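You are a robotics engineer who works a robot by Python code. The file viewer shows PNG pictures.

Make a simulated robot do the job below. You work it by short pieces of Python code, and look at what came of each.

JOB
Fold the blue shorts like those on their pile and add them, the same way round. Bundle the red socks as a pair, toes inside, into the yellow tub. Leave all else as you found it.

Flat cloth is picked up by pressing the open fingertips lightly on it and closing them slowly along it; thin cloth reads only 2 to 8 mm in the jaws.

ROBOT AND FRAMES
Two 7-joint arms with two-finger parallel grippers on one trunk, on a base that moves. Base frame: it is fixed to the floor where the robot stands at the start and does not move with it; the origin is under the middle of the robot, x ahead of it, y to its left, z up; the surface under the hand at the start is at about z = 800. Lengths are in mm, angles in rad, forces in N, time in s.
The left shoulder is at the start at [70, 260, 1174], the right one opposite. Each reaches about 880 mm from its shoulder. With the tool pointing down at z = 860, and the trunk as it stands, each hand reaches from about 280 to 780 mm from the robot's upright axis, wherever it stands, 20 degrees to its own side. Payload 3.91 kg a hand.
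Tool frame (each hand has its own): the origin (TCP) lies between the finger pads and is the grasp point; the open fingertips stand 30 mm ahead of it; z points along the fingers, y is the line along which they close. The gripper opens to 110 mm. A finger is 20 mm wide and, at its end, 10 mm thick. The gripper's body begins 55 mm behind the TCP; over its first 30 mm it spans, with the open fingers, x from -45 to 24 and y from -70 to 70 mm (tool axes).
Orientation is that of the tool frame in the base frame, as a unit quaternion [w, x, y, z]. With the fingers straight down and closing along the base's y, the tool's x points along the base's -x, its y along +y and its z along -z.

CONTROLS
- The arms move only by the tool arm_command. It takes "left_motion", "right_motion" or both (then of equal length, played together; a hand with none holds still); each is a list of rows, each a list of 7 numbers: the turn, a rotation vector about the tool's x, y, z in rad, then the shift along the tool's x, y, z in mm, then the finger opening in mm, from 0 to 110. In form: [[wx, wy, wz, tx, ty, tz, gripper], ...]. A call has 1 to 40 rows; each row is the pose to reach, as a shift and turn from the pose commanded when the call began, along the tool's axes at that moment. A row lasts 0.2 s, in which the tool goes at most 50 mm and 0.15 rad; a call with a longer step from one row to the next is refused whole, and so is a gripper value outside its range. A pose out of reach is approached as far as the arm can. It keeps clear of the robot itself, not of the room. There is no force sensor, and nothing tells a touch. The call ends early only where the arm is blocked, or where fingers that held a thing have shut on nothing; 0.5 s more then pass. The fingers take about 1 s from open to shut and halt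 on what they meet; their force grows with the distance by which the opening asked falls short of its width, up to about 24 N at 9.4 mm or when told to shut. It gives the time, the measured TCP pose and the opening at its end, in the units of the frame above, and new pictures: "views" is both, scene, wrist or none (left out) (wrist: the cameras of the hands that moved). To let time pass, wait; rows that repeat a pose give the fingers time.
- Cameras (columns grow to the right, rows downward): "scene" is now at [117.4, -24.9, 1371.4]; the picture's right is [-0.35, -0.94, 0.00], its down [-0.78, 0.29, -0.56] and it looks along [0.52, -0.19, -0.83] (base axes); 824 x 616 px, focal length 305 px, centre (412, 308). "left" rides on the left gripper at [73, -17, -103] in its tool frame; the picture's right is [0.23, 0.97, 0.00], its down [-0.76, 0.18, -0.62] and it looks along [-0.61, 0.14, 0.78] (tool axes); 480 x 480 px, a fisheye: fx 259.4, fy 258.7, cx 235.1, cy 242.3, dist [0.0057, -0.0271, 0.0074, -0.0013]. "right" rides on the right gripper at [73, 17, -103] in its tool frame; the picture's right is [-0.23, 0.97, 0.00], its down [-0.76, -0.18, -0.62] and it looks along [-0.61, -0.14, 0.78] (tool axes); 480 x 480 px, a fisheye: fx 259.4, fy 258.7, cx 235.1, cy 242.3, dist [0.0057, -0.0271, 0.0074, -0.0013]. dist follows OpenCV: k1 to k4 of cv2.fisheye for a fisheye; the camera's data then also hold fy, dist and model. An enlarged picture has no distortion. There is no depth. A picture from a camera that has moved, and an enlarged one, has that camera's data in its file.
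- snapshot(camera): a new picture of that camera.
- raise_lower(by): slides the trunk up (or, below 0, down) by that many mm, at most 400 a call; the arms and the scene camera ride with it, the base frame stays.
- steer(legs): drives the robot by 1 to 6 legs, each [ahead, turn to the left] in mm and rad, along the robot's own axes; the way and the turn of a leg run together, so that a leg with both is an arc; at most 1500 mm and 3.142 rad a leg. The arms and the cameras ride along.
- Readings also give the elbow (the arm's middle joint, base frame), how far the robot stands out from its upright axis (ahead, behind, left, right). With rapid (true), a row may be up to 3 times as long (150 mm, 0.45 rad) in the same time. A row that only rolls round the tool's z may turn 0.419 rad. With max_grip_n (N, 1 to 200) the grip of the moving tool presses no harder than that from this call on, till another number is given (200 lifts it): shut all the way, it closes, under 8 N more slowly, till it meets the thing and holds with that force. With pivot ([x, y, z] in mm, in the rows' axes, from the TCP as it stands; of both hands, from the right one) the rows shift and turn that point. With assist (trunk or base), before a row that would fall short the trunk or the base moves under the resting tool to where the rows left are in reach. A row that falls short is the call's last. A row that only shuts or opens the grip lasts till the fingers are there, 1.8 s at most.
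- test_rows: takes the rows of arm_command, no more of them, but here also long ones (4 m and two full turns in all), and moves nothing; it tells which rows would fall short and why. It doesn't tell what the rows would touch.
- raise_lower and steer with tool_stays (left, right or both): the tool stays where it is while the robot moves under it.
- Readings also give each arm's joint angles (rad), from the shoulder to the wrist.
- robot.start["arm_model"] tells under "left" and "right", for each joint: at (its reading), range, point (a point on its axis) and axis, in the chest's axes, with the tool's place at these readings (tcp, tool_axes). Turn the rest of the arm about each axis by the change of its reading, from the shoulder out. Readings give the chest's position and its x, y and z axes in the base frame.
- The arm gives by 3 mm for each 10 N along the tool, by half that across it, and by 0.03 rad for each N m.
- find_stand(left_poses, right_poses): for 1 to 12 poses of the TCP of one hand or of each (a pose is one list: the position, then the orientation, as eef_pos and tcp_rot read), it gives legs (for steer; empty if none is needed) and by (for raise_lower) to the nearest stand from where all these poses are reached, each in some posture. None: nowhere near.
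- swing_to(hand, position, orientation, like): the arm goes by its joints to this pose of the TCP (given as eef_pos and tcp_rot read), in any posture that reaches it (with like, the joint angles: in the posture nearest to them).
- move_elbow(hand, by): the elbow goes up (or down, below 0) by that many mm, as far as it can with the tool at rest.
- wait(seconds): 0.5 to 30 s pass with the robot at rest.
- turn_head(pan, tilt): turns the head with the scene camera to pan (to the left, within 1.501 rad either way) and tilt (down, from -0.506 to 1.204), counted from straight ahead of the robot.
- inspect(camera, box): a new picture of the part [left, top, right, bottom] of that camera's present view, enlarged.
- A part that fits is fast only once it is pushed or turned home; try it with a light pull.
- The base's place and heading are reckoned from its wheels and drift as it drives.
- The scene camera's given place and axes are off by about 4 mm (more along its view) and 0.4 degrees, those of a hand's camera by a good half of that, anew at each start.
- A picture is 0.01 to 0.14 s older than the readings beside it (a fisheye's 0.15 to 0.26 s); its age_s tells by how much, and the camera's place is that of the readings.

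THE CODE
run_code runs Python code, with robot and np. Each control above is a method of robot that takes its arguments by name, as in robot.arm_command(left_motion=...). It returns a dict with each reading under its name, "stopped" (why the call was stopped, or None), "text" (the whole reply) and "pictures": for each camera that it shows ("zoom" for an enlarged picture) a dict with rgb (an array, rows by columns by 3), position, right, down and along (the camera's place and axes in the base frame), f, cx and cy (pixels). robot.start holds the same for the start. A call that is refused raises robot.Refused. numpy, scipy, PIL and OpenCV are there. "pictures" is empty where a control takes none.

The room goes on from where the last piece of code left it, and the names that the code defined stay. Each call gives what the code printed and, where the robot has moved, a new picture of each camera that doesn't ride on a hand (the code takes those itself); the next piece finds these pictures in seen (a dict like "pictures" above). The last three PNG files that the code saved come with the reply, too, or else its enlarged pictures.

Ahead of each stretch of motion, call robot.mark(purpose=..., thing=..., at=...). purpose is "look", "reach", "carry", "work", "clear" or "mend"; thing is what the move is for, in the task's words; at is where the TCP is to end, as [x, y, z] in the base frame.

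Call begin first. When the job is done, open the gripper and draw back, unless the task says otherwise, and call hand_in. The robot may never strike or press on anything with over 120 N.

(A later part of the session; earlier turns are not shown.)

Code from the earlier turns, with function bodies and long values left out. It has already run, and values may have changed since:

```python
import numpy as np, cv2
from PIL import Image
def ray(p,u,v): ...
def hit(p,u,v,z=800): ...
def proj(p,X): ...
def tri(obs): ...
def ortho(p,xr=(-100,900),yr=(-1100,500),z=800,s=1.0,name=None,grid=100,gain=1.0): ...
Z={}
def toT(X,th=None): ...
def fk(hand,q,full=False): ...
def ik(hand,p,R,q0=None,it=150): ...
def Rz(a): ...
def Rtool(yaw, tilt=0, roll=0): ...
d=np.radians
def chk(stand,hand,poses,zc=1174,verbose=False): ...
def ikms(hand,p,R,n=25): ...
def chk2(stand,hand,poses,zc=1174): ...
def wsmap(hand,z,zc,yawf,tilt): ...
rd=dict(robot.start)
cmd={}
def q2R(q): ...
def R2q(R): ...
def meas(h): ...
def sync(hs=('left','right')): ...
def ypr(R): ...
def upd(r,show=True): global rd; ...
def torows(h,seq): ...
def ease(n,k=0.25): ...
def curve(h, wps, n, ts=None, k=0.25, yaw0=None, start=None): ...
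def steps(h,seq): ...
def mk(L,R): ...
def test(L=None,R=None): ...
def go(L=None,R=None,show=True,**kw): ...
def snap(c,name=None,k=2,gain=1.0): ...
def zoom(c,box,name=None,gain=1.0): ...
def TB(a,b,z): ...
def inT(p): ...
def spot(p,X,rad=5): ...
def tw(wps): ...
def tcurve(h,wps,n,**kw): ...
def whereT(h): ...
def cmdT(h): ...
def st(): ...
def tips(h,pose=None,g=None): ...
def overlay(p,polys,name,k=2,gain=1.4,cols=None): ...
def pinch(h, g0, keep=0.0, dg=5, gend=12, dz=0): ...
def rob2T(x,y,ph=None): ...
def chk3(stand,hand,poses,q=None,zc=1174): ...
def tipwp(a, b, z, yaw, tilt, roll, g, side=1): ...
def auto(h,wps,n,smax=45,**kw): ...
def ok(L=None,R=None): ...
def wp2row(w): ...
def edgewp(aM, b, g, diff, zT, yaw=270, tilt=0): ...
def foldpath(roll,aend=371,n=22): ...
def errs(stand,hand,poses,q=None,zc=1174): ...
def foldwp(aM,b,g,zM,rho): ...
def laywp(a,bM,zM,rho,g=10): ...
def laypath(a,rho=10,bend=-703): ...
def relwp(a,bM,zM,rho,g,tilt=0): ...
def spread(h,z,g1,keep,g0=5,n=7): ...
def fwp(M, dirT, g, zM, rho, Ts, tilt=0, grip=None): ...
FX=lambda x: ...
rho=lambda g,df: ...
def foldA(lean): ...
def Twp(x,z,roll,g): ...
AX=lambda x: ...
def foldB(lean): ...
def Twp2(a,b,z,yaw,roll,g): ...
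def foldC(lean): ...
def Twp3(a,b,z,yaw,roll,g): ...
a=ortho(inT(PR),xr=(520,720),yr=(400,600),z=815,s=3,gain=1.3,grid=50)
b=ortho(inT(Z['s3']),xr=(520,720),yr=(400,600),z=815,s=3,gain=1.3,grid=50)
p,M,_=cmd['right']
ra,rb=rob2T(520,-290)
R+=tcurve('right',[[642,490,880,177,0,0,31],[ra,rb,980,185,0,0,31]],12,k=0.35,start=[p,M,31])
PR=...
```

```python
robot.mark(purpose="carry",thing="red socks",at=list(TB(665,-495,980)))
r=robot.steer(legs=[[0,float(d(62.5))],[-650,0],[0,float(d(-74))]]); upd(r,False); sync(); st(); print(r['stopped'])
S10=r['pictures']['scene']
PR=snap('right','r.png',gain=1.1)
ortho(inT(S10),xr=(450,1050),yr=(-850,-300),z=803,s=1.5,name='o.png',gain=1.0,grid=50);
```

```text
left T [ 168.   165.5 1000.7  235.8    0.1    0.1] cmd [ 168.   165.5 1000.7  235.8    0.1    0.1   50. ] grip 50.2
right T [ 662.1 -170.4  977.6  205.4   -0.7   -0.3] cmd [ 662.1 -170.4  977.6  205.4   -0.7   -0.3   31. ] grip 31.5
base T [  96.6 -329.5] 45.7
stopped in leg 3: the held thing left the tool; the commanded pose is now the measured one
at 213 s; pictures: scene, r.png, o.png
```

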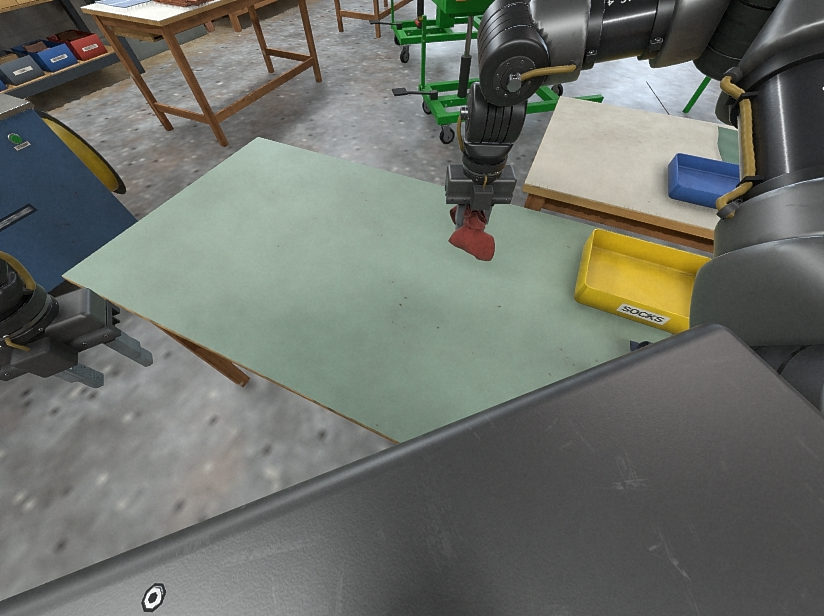

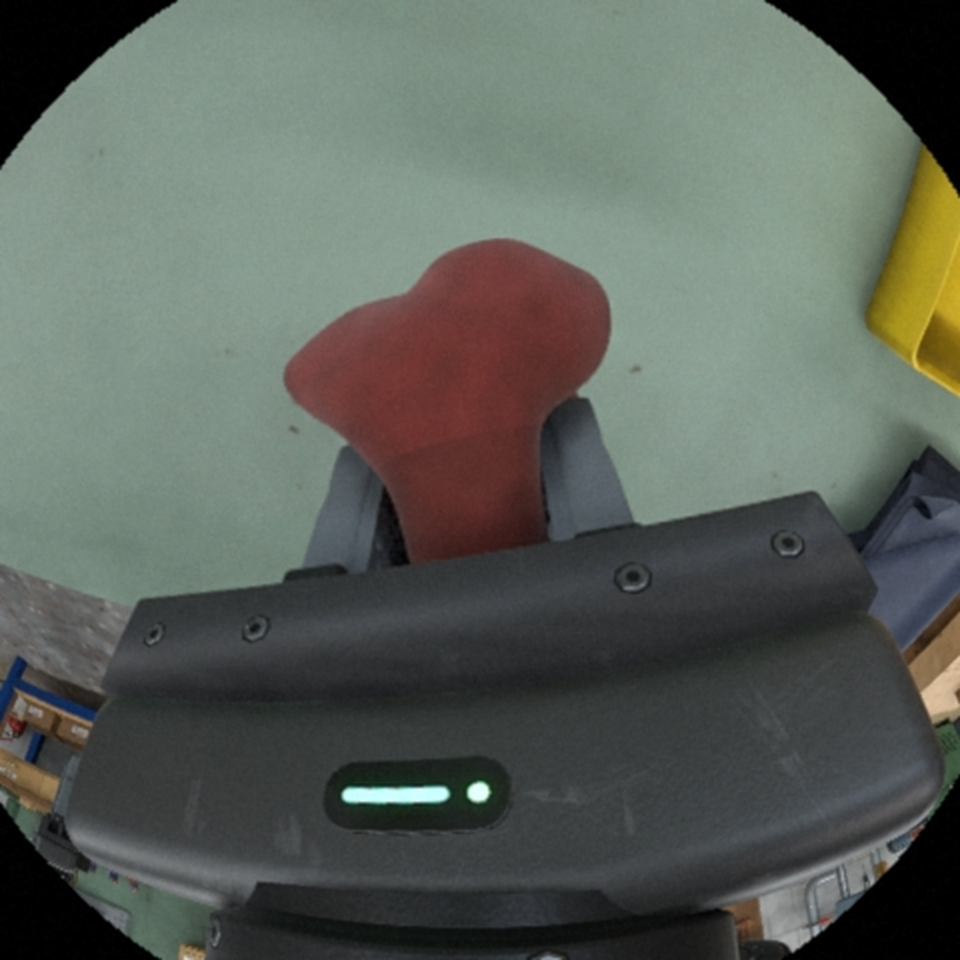

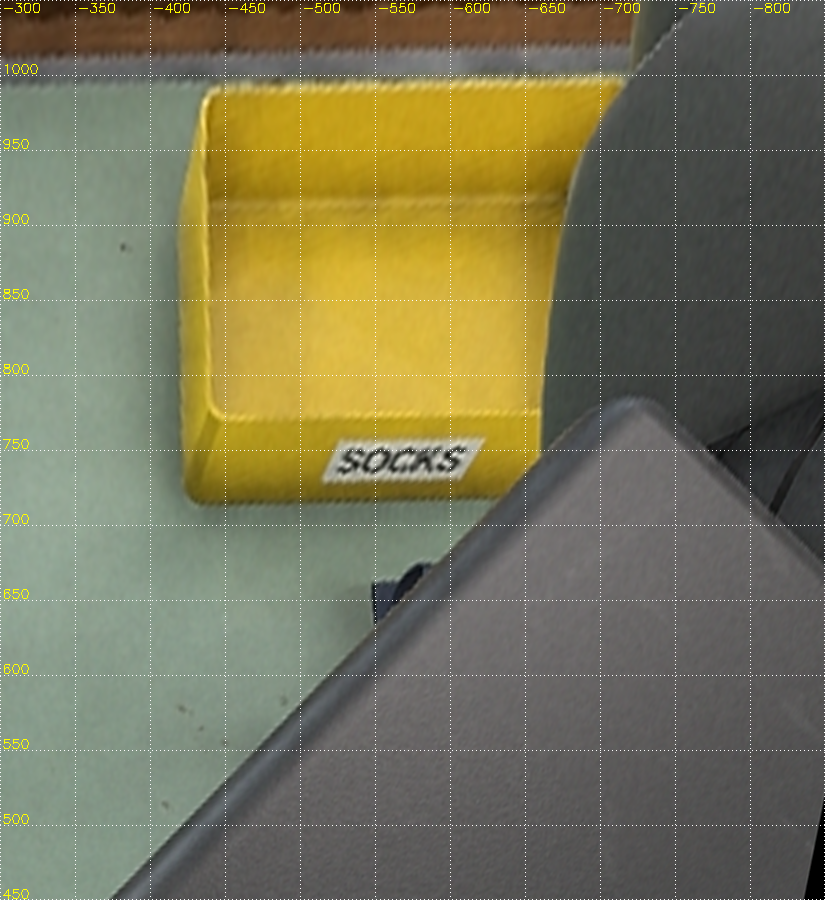

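```python
robot.mark(purpose="mend",thing="red socks",at=list(cmd['right'][0]))
p,M,_=cmd['right']; go(None,[(p,M,24),(p,M,16)],show=False); print('grip',rd['right_grip_width'])
robot.mark(purpose="carry",thing="red socks",at=list(TB(657,-504,978)))
r=robot.steer(legs=[[0,float(d(-33))]]); upd(r,False); sync(); st(); print(r['stopped'])
S10=r['pictures']['scene']
PR=snap('right','r.png',gain=1.1)
ortho(inT(S10),xr=(450,1050),yr=(-850,-300),z=803,s=1.5,name='o.png',gain=1.0,grid=50);
```

```text
grip 21.3
left T [ 423.    50.3 1000.3  203.1    0.1    0.2] cmd [ 423.    50.3 1000.3  203.1    0.1    0.2   50. ] grip 50.2
right T [ 657.9 -499.2  978.5  172.6   -0.5   -0.3] cmd [ 657.9 -499.2  978.5  172.6   -0.5   -0.3   16. ] grip 19.8
base T [  95.2 -328.5] 13.2
None
at 219 s; pictures: scene, r.png, o.png
```

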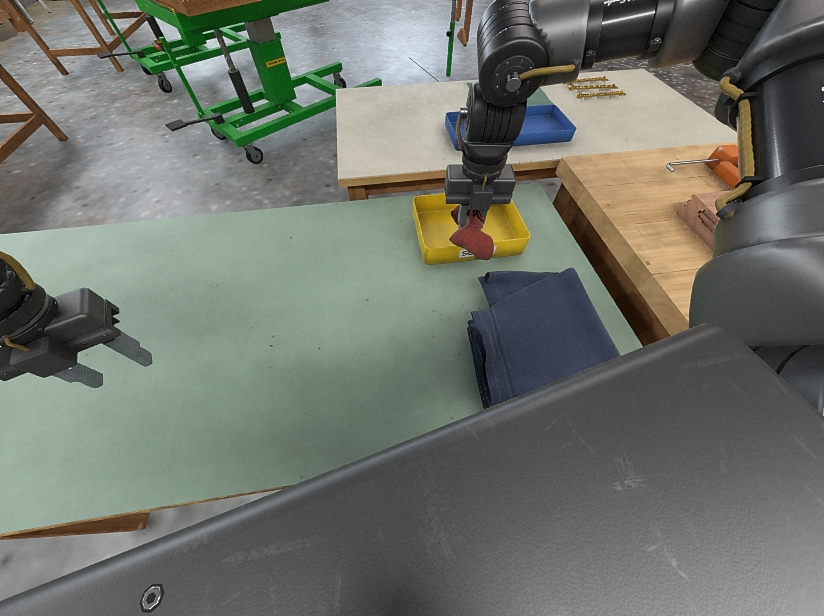

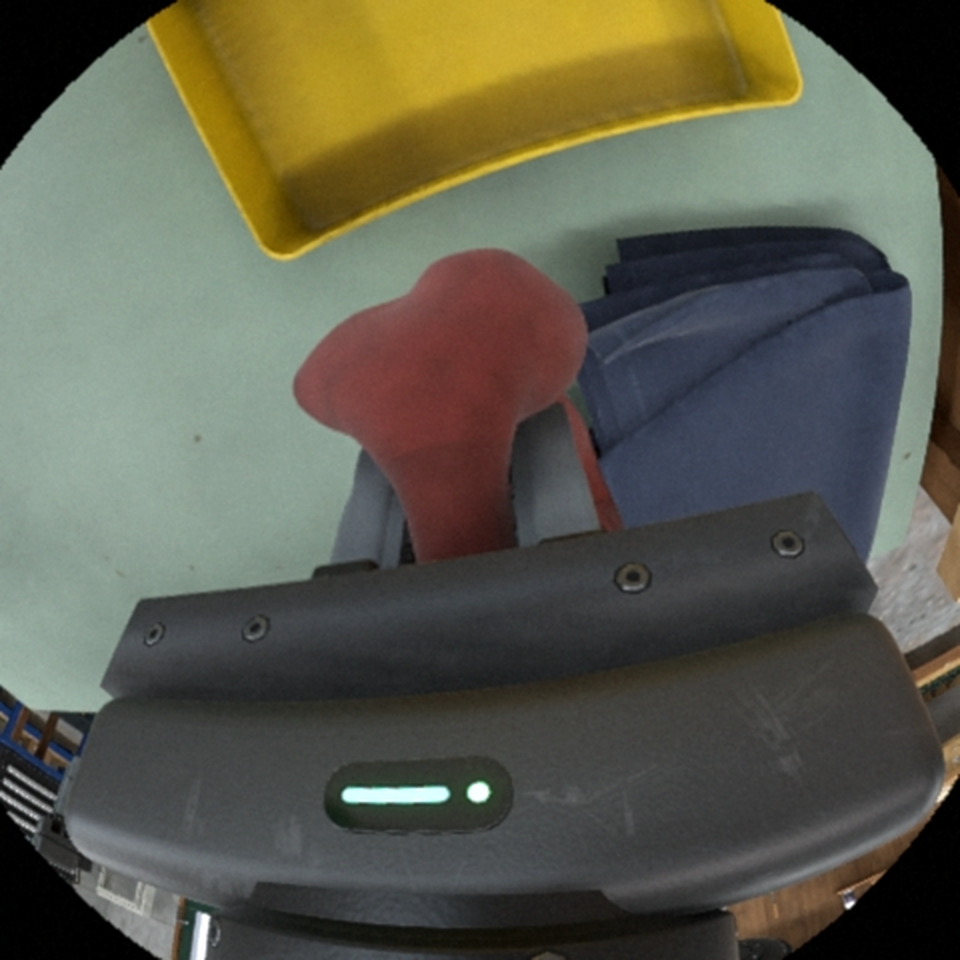

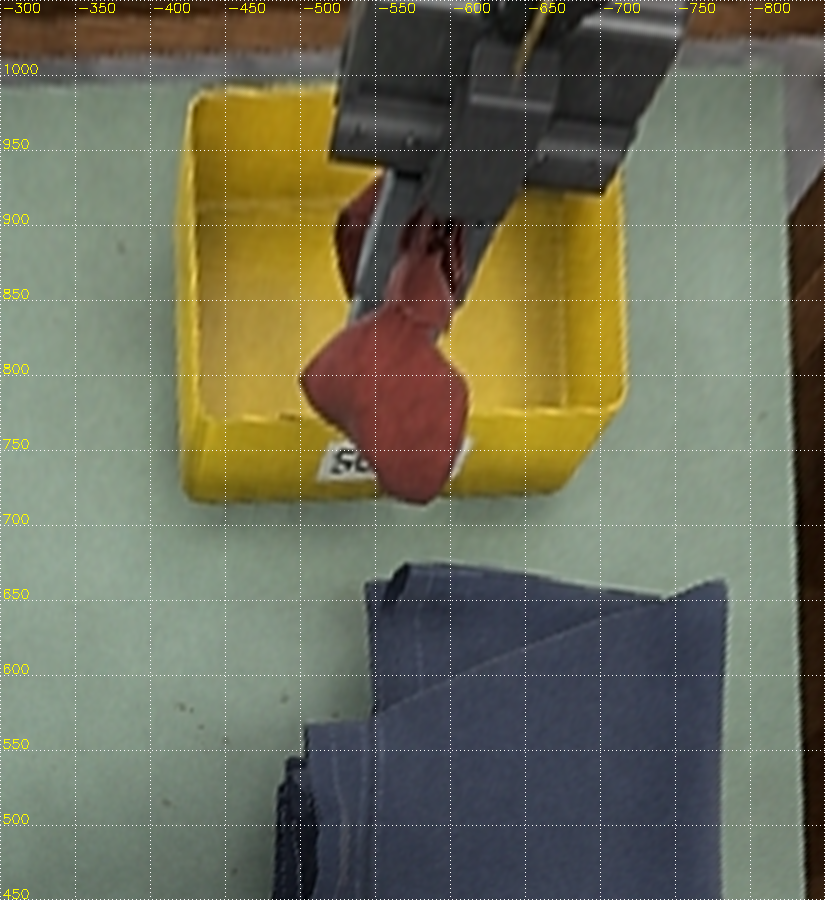

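```python
R=auto('right',[[790,-538,972,178,0,0,16],[838,-549,925,180,0,0,16],[840,-550,839,180,0,0,16]],15,k=0.3)
if ok(None,R):
    robot.mark(purpose="carry",thing="red socks",at=list(R[-1][0]))
    go(None,R,show=False); st()
    PR=snap('right','r.png',gain=1.1)
    Z['t']=zoom('scene',[405,170,545,275],'z.png',1.1)
```

```text
right max step (np.float64(28.9), 0.017)
every row is in reach
left T [ 422.6   50.2 1000.4  203.1    0.1    0.2] cmd [ 423.    50.3 1000.3  203.1    0.1    0.2   50. ] grip 50.2
right T [ 839.7 -549.5  840.   179.9    0.1   -0.1] cmd [ 840. -550.  839.  180.   -0.    0.   16.] grip 19.8
base T [  95.2 -328.5] 13.2
at 222 s; pictures: scene, r.png, z.png
```

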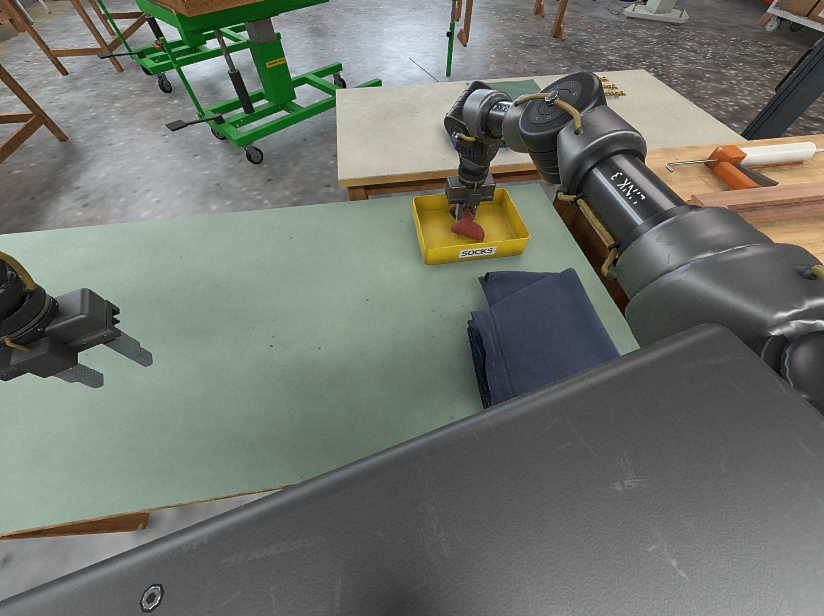

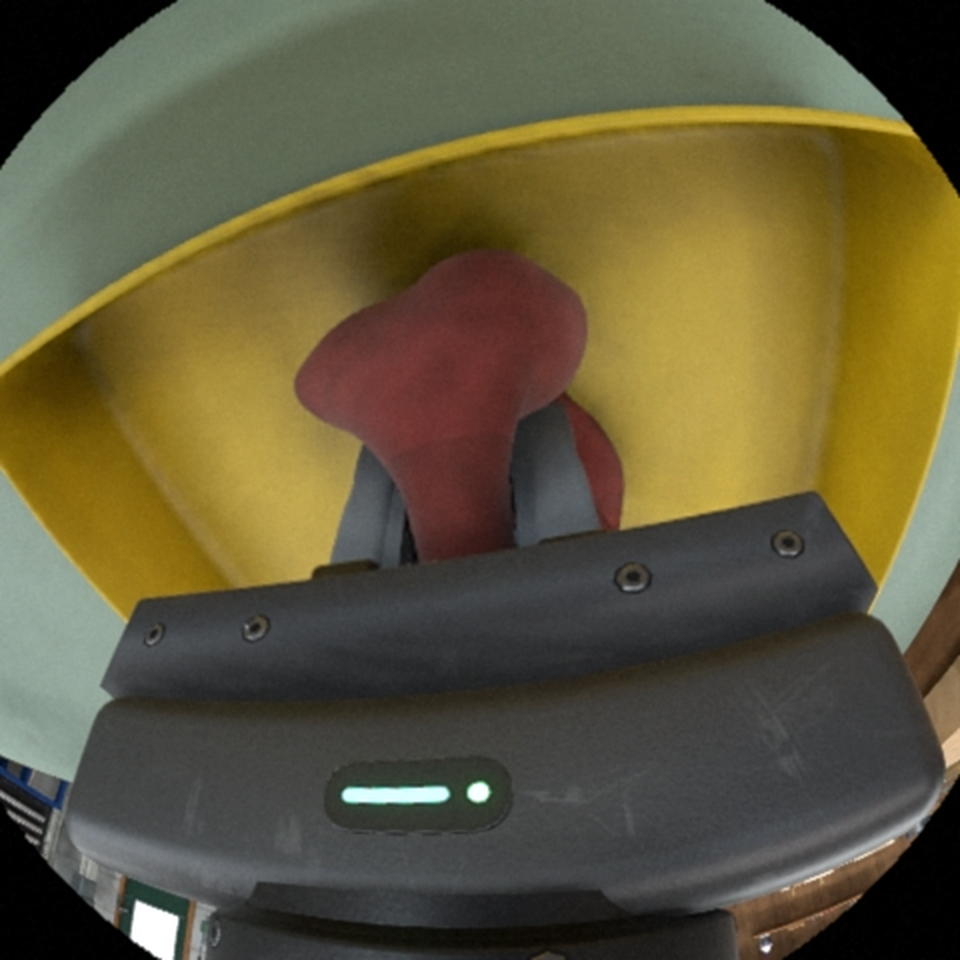

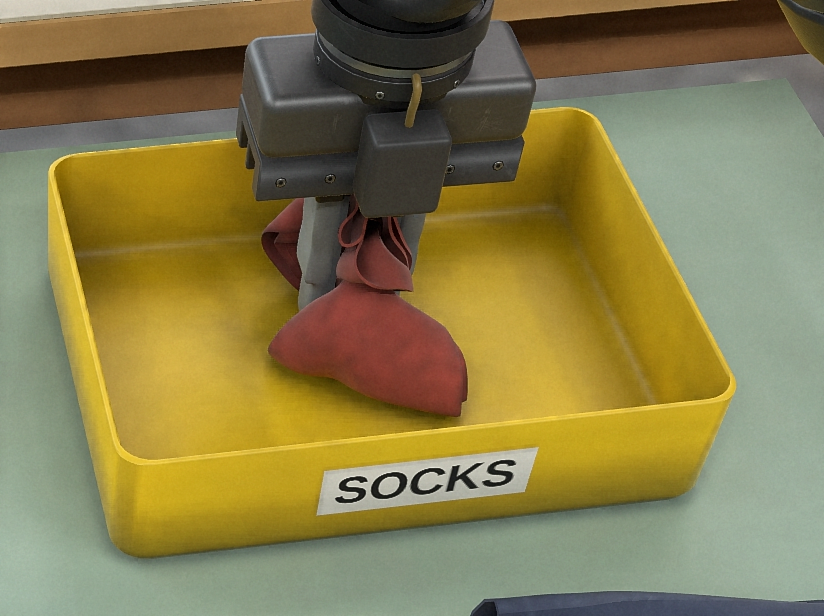

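```python
st()
snap('right','r.png')
zoom('scene',[405,170,545,275],'z.png',1.1)
```

```text
left T [ 422.6   50.2 1000.4  203.1    0.1    0.2] cmd [ 423.    50.3 1000.3  203.1    0.1    0.2   50. ] grip 50.2
right T [ 839.7 -549.5  840.   179.9    0.1   -0.1] cmd [ 840. -550.  839.  180.   -0.    0.   16.] grip 19.8
base T [  95.2 -328.5] 13.2
at 222 s; pictures: r.png, z.png
```

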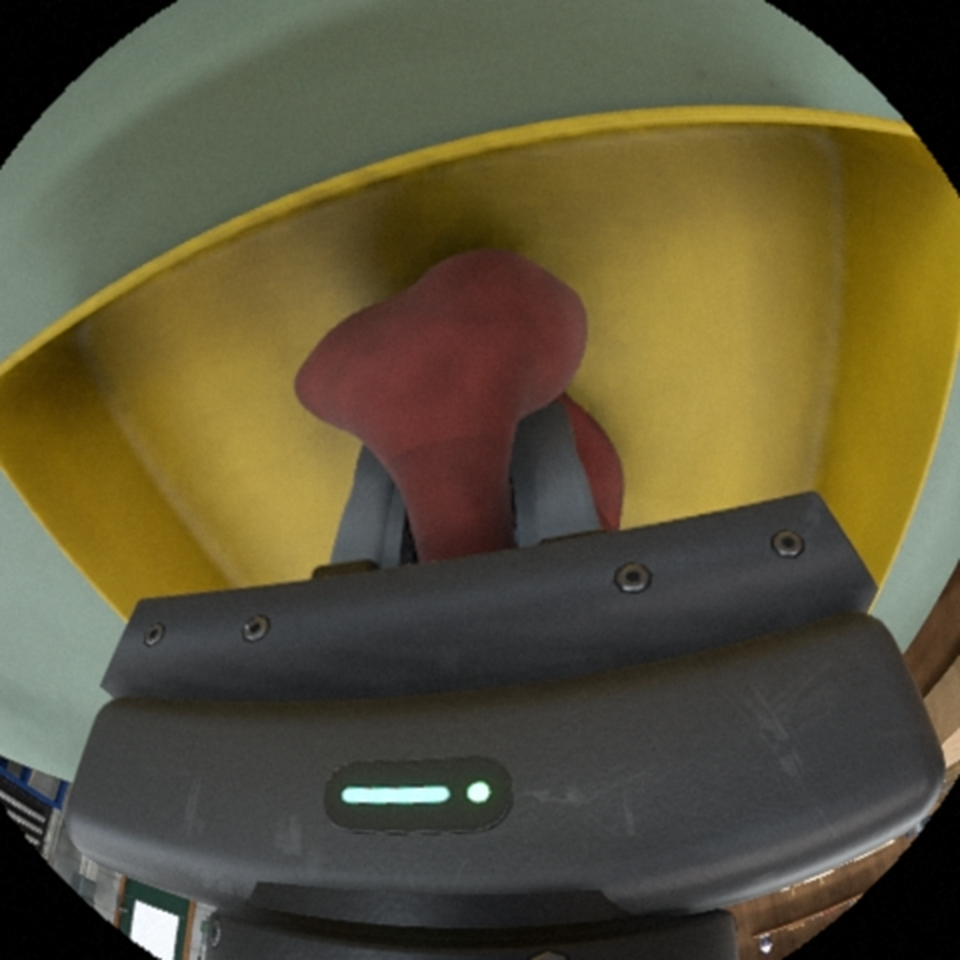

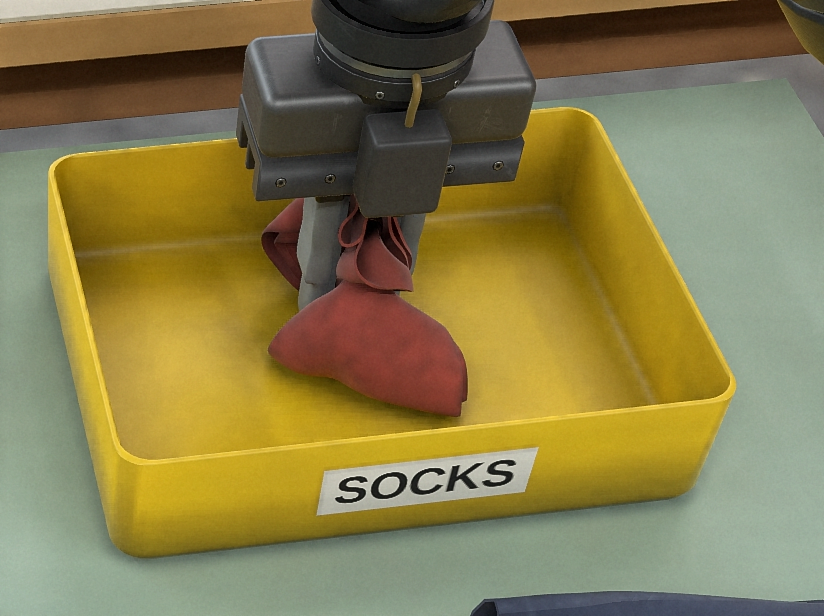

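```python
robot.mark(purpose="clear",thing="red socks",at=[float(v) for v in TB(835,-550,950)])
p,M,_=cmd['right']
rows=[(p,M,g) for g in (26,38,52,66,80,94,106,110)]
up=[(p+np.array([0,0,dz]),M,110) for dz in (3,12,28,50,75,97,111)]
print(ok(None,rows+up))
go(None,rows+up,max_grip_n=200)
st()
snap('right','r.png')
zoom('scene',[405,170,545,275],'z.png',1.1)
```

```text
right max step (np.float64(25.0), 0.0)
every row is in reach
True
t 241.1 stopped None base [-53.1, -337.9, -0.208] chest z 1173.7
  left [ 404.2 -134.3 1000.4] ypr [178.1   0.1   0.2] grip 50.2 err [-0.2 -0.4  0.1] q [2.166, 0.796, -2.04, 2.32, -1.271, 0.279, 0.075] elbow [359.0, 95.0, 1322.0]
  right [ 527.8 -854.1  949.7] ypr [154.8   0.1   0.1] grip 109.8 err [ 0.4  0.2 -0.3] q [1.801, 0.344, -2.293, 0.719, -1.293, 0.623, -0.956] elbow [290.0, -787.0, 1237.0]
left T [ 423.    49.8 1000.4  203.1    0.1    0.2] cmd [ 423.    50.3 1000.3  203.1    0.1    0.2   50. ] grip 50.2
right T [ 840.2 -549.6  949.7  179.9    0.1    0.1] cmd [ 840. -550.  950.  180.   -0.    0.  110.] grip 109.8
base T [  95.2 -328.5] 13.2
at 241 s; pictures: scene, r.png, z.png
```

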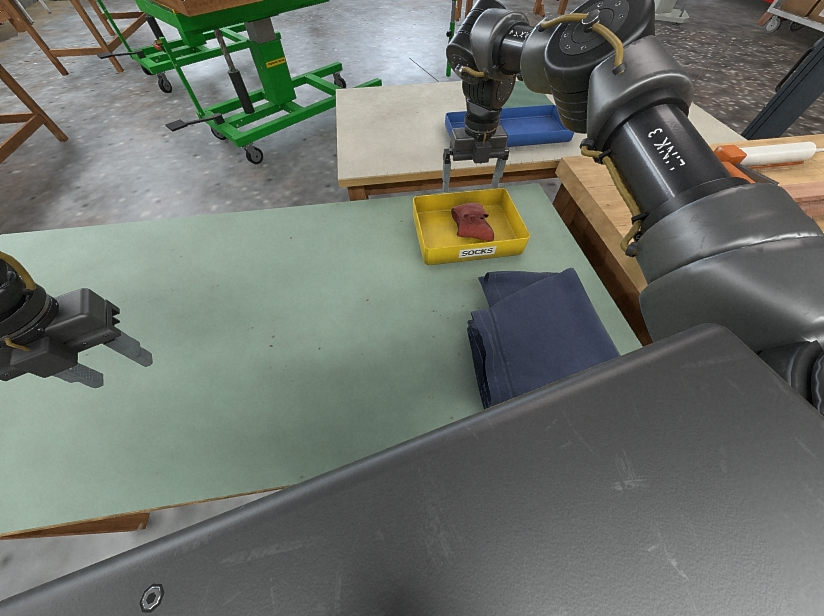

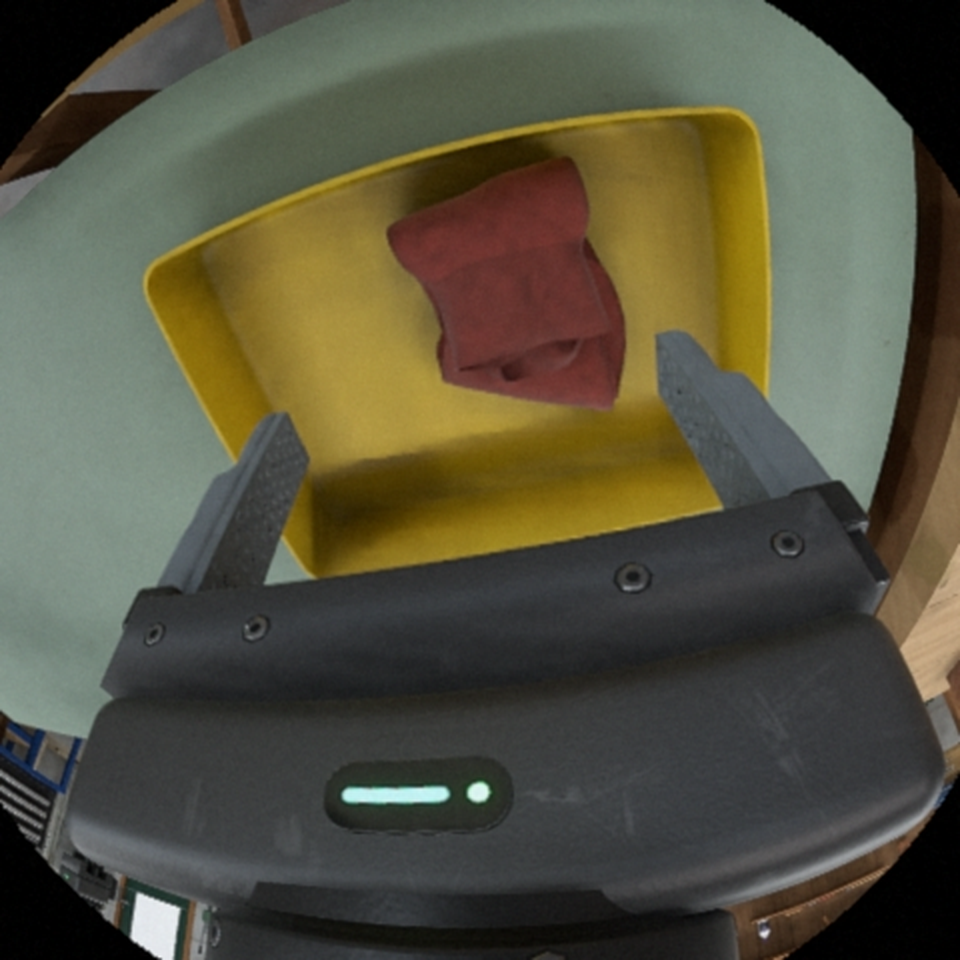

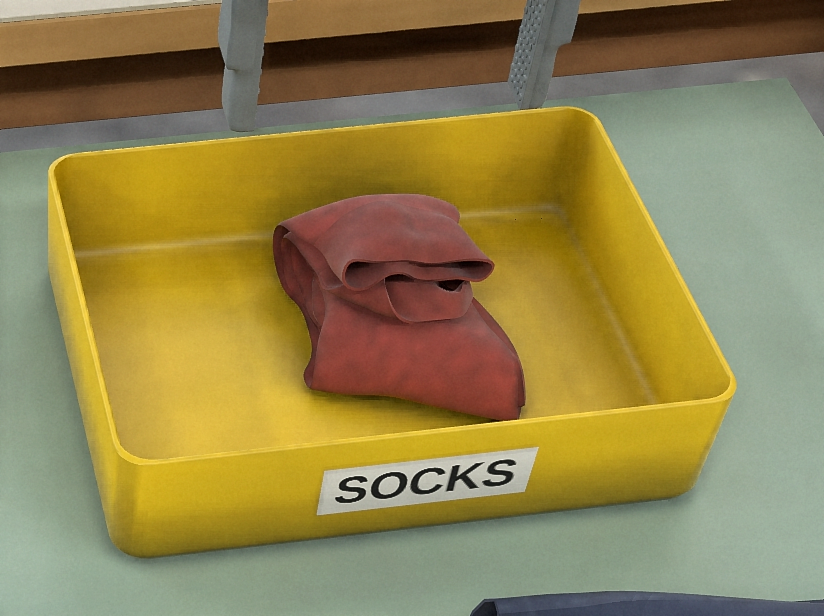

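```python
z1=zoom('scene',[440,192,510,250],'z.png',1.25)
z2=zoom('right',[170,55,335,220],'z2.png',1.6)
pr=snap('right')
```

```text
at 241 s; pictures: z.png, z2.png
```

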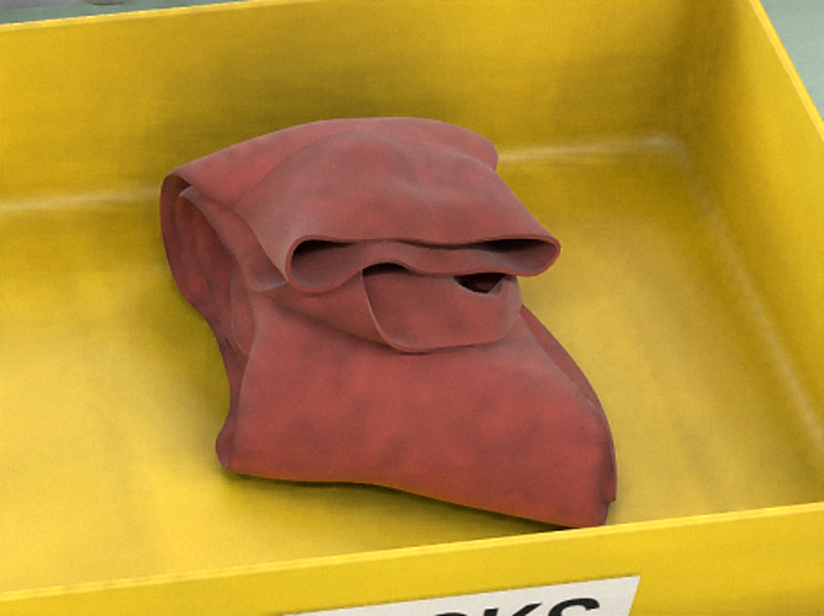

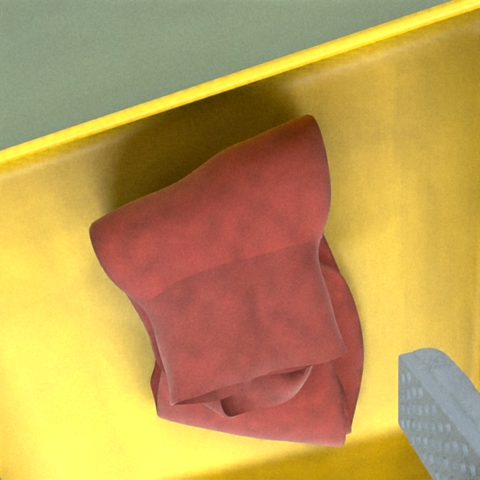

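```python
for nm,(s,h) in dict(cuffL=((287,268),(345,355)),cuffR=((560,245),(172,403)),farL=((165,180),(313,116)),farR=((497,152),(92,228)),nearL=((220,462),(345,443)),nearR=((605,523),(158,413)),low=((400,350),(290,400))).items():
    X,res=tri([(z1,*s),(z2,*h)])
    print(nm,toT(X).round(0),X[2].round(0),res)
```

```text
cuffL [ 830. -573.] 849.0 [33.9 33.9]
cuffR [ 814. -568.] 866.0 [29.6 29.6]
farL [ 902. -567.] 818.0 [40.2 40.2]
farR [ 870. -564.] 858.0 [36.7 36.7]
nearL [ 784. -562.] 833.0 [46.3 46.3]
nearR [ 779. -566.] 815.0 [44.1 44.1]
low [ 806. -575.] 837.0 [11.5 11.5]
at 241 s; pictures: none, as the robot has not moved
```

```python
for nm,(s,h) in dict(cuffL=((287,268),(172,403)),cuffR=((560,245),(345,355)),farL=((165,180),(92,228)),farR=((497,152),(313,116)),nearL=((220,462),(158,413)),nearR=((605,523),(345,443)),low=((400,350),(228,414))).items():
    X,res=tri([(z1,*s),(z2,*h)])
    print(nm,toT(X).round(0),X[2].round(0),res)
```

```text
cuffL [ 820. -538.] 852.0 [1.6 1.6]
cuffR [ 823. -606.] 850.0 [1.3 1.3]
farL [ 883. -523.] 830.0 [1.9 1.9]
farR [ 895. -610.] 821.0 [3.1 3.1]
nearL [ 798. -523.] 812.0 [3. 3.]
nearR [ 763. -610.] 816.0 [2.3 2.3]
low [ 803. -561.] 840.0 [1.2 1.2]
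at 241 s; pictures: none, as the robot has not moved
```

```python
robot.mark(purpose="clear",thing="red socks",at=[float(v) for v in TB(660,-450,1040)])
R_=auto('right',[[660,-450,1040,180,0,0,110]],9)
if ok(None,R_):
    go(None,R_)
st()
snap('right','r.png',gain=1.3)
zoom('scene',[405,170,545,275],'z.png',1.1)
zoom('scene',[440,250,660,415],'z2.png',1.5)
```

```text
right max step (np.float64(30.3), 0.0)
every row is in reach
t 243.3 stopped None base [-53.1, -337.9, -0.208] chest z 1173.6
  left [ 404.3 -134.6 1000.3] ypr [178.1   0.1   0.2] grip 50.2 err [-0.1 -0.7  0. ] q [2.166, 0.796, -2.04, 2.32, -1.271, 0.281, 0.075] elbow [359.0, 95.0, 1322.0]
  right [ 406.8 -687.9 1040. ] ypr [154.7  -0.    0. ] grip 109.8 err [-0.  -0.5  0. ] q [2.173, 0.508, -2.105, 1.813, -1.237, 0.452, -0.098] elbow [213.0, -827.0, 1355.0]
left T [ 423.2   49.6 1000.3  203.1    0.1    0.2] cmd [ 423.    50.3 1000.3  203.1    0.1    0.2   50. ] grip 50.2
right T [ 660.2 -450.4 1040.   179.8   -0.     0. ] cmd [ 660. -450. 1040.  180.   -0.    0.  110.] grip 109.8
base T [  95.2 -328.5] 13.2
at 243 s; pictures: scene, r.png, z.png, z2.png
```

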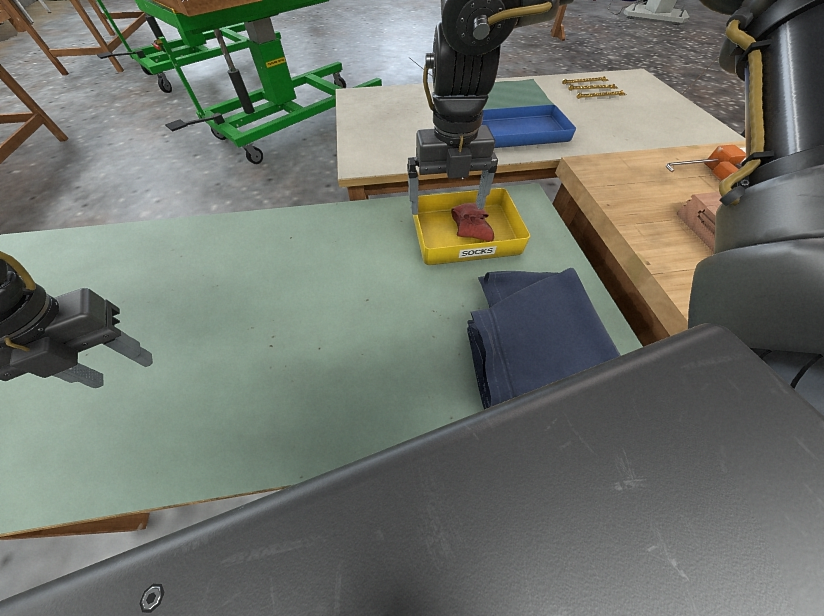

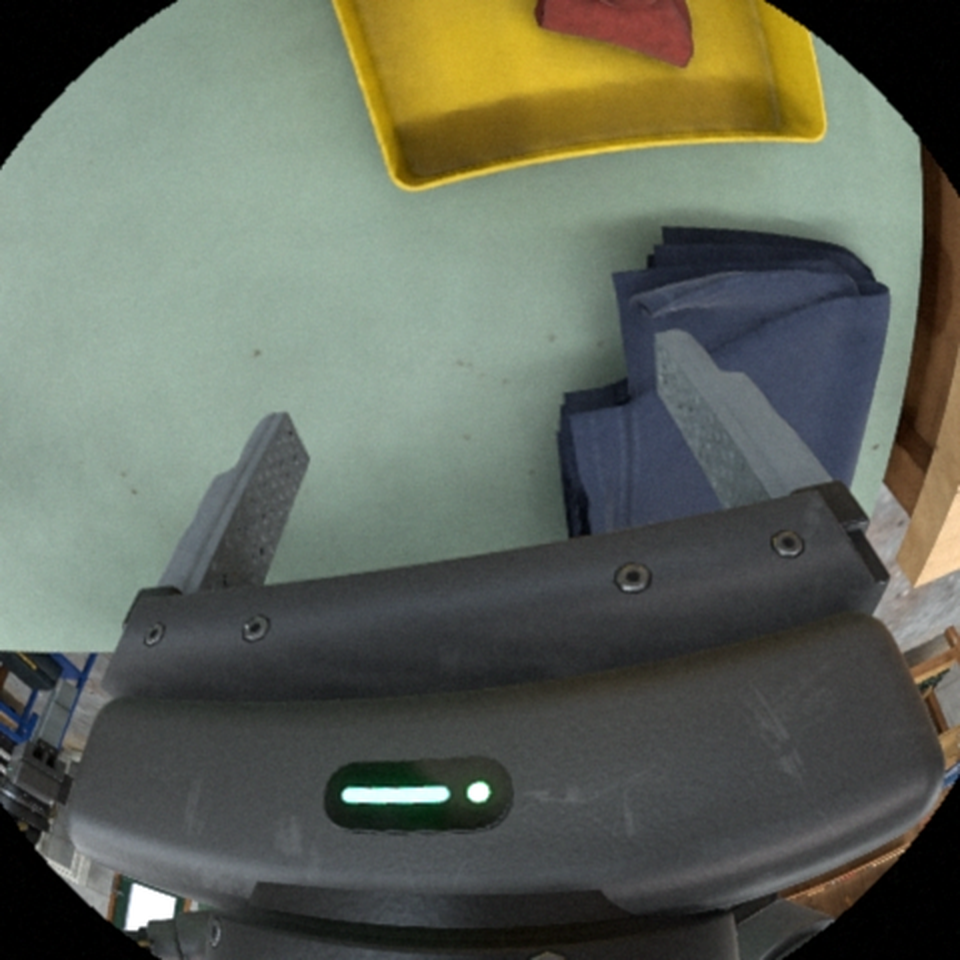

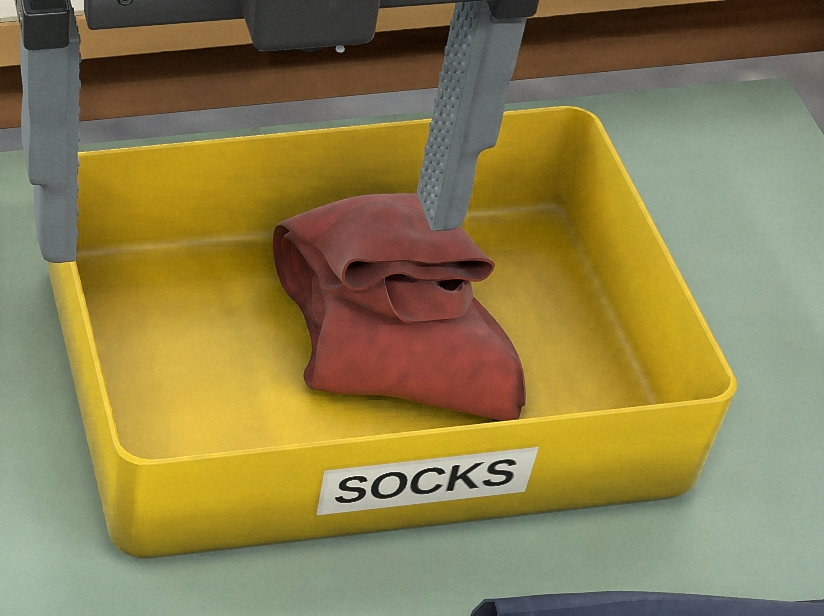

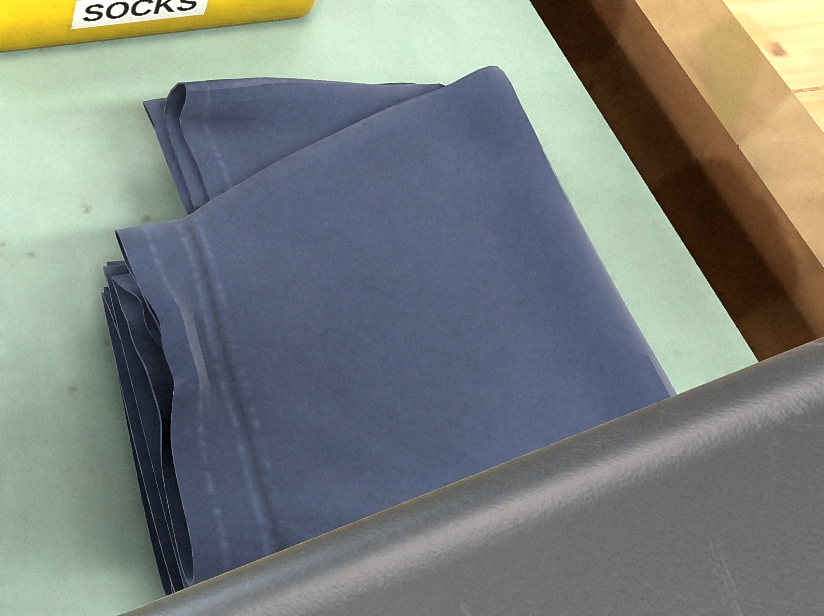

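Request:
hand_in()

```text
Handed in.
```

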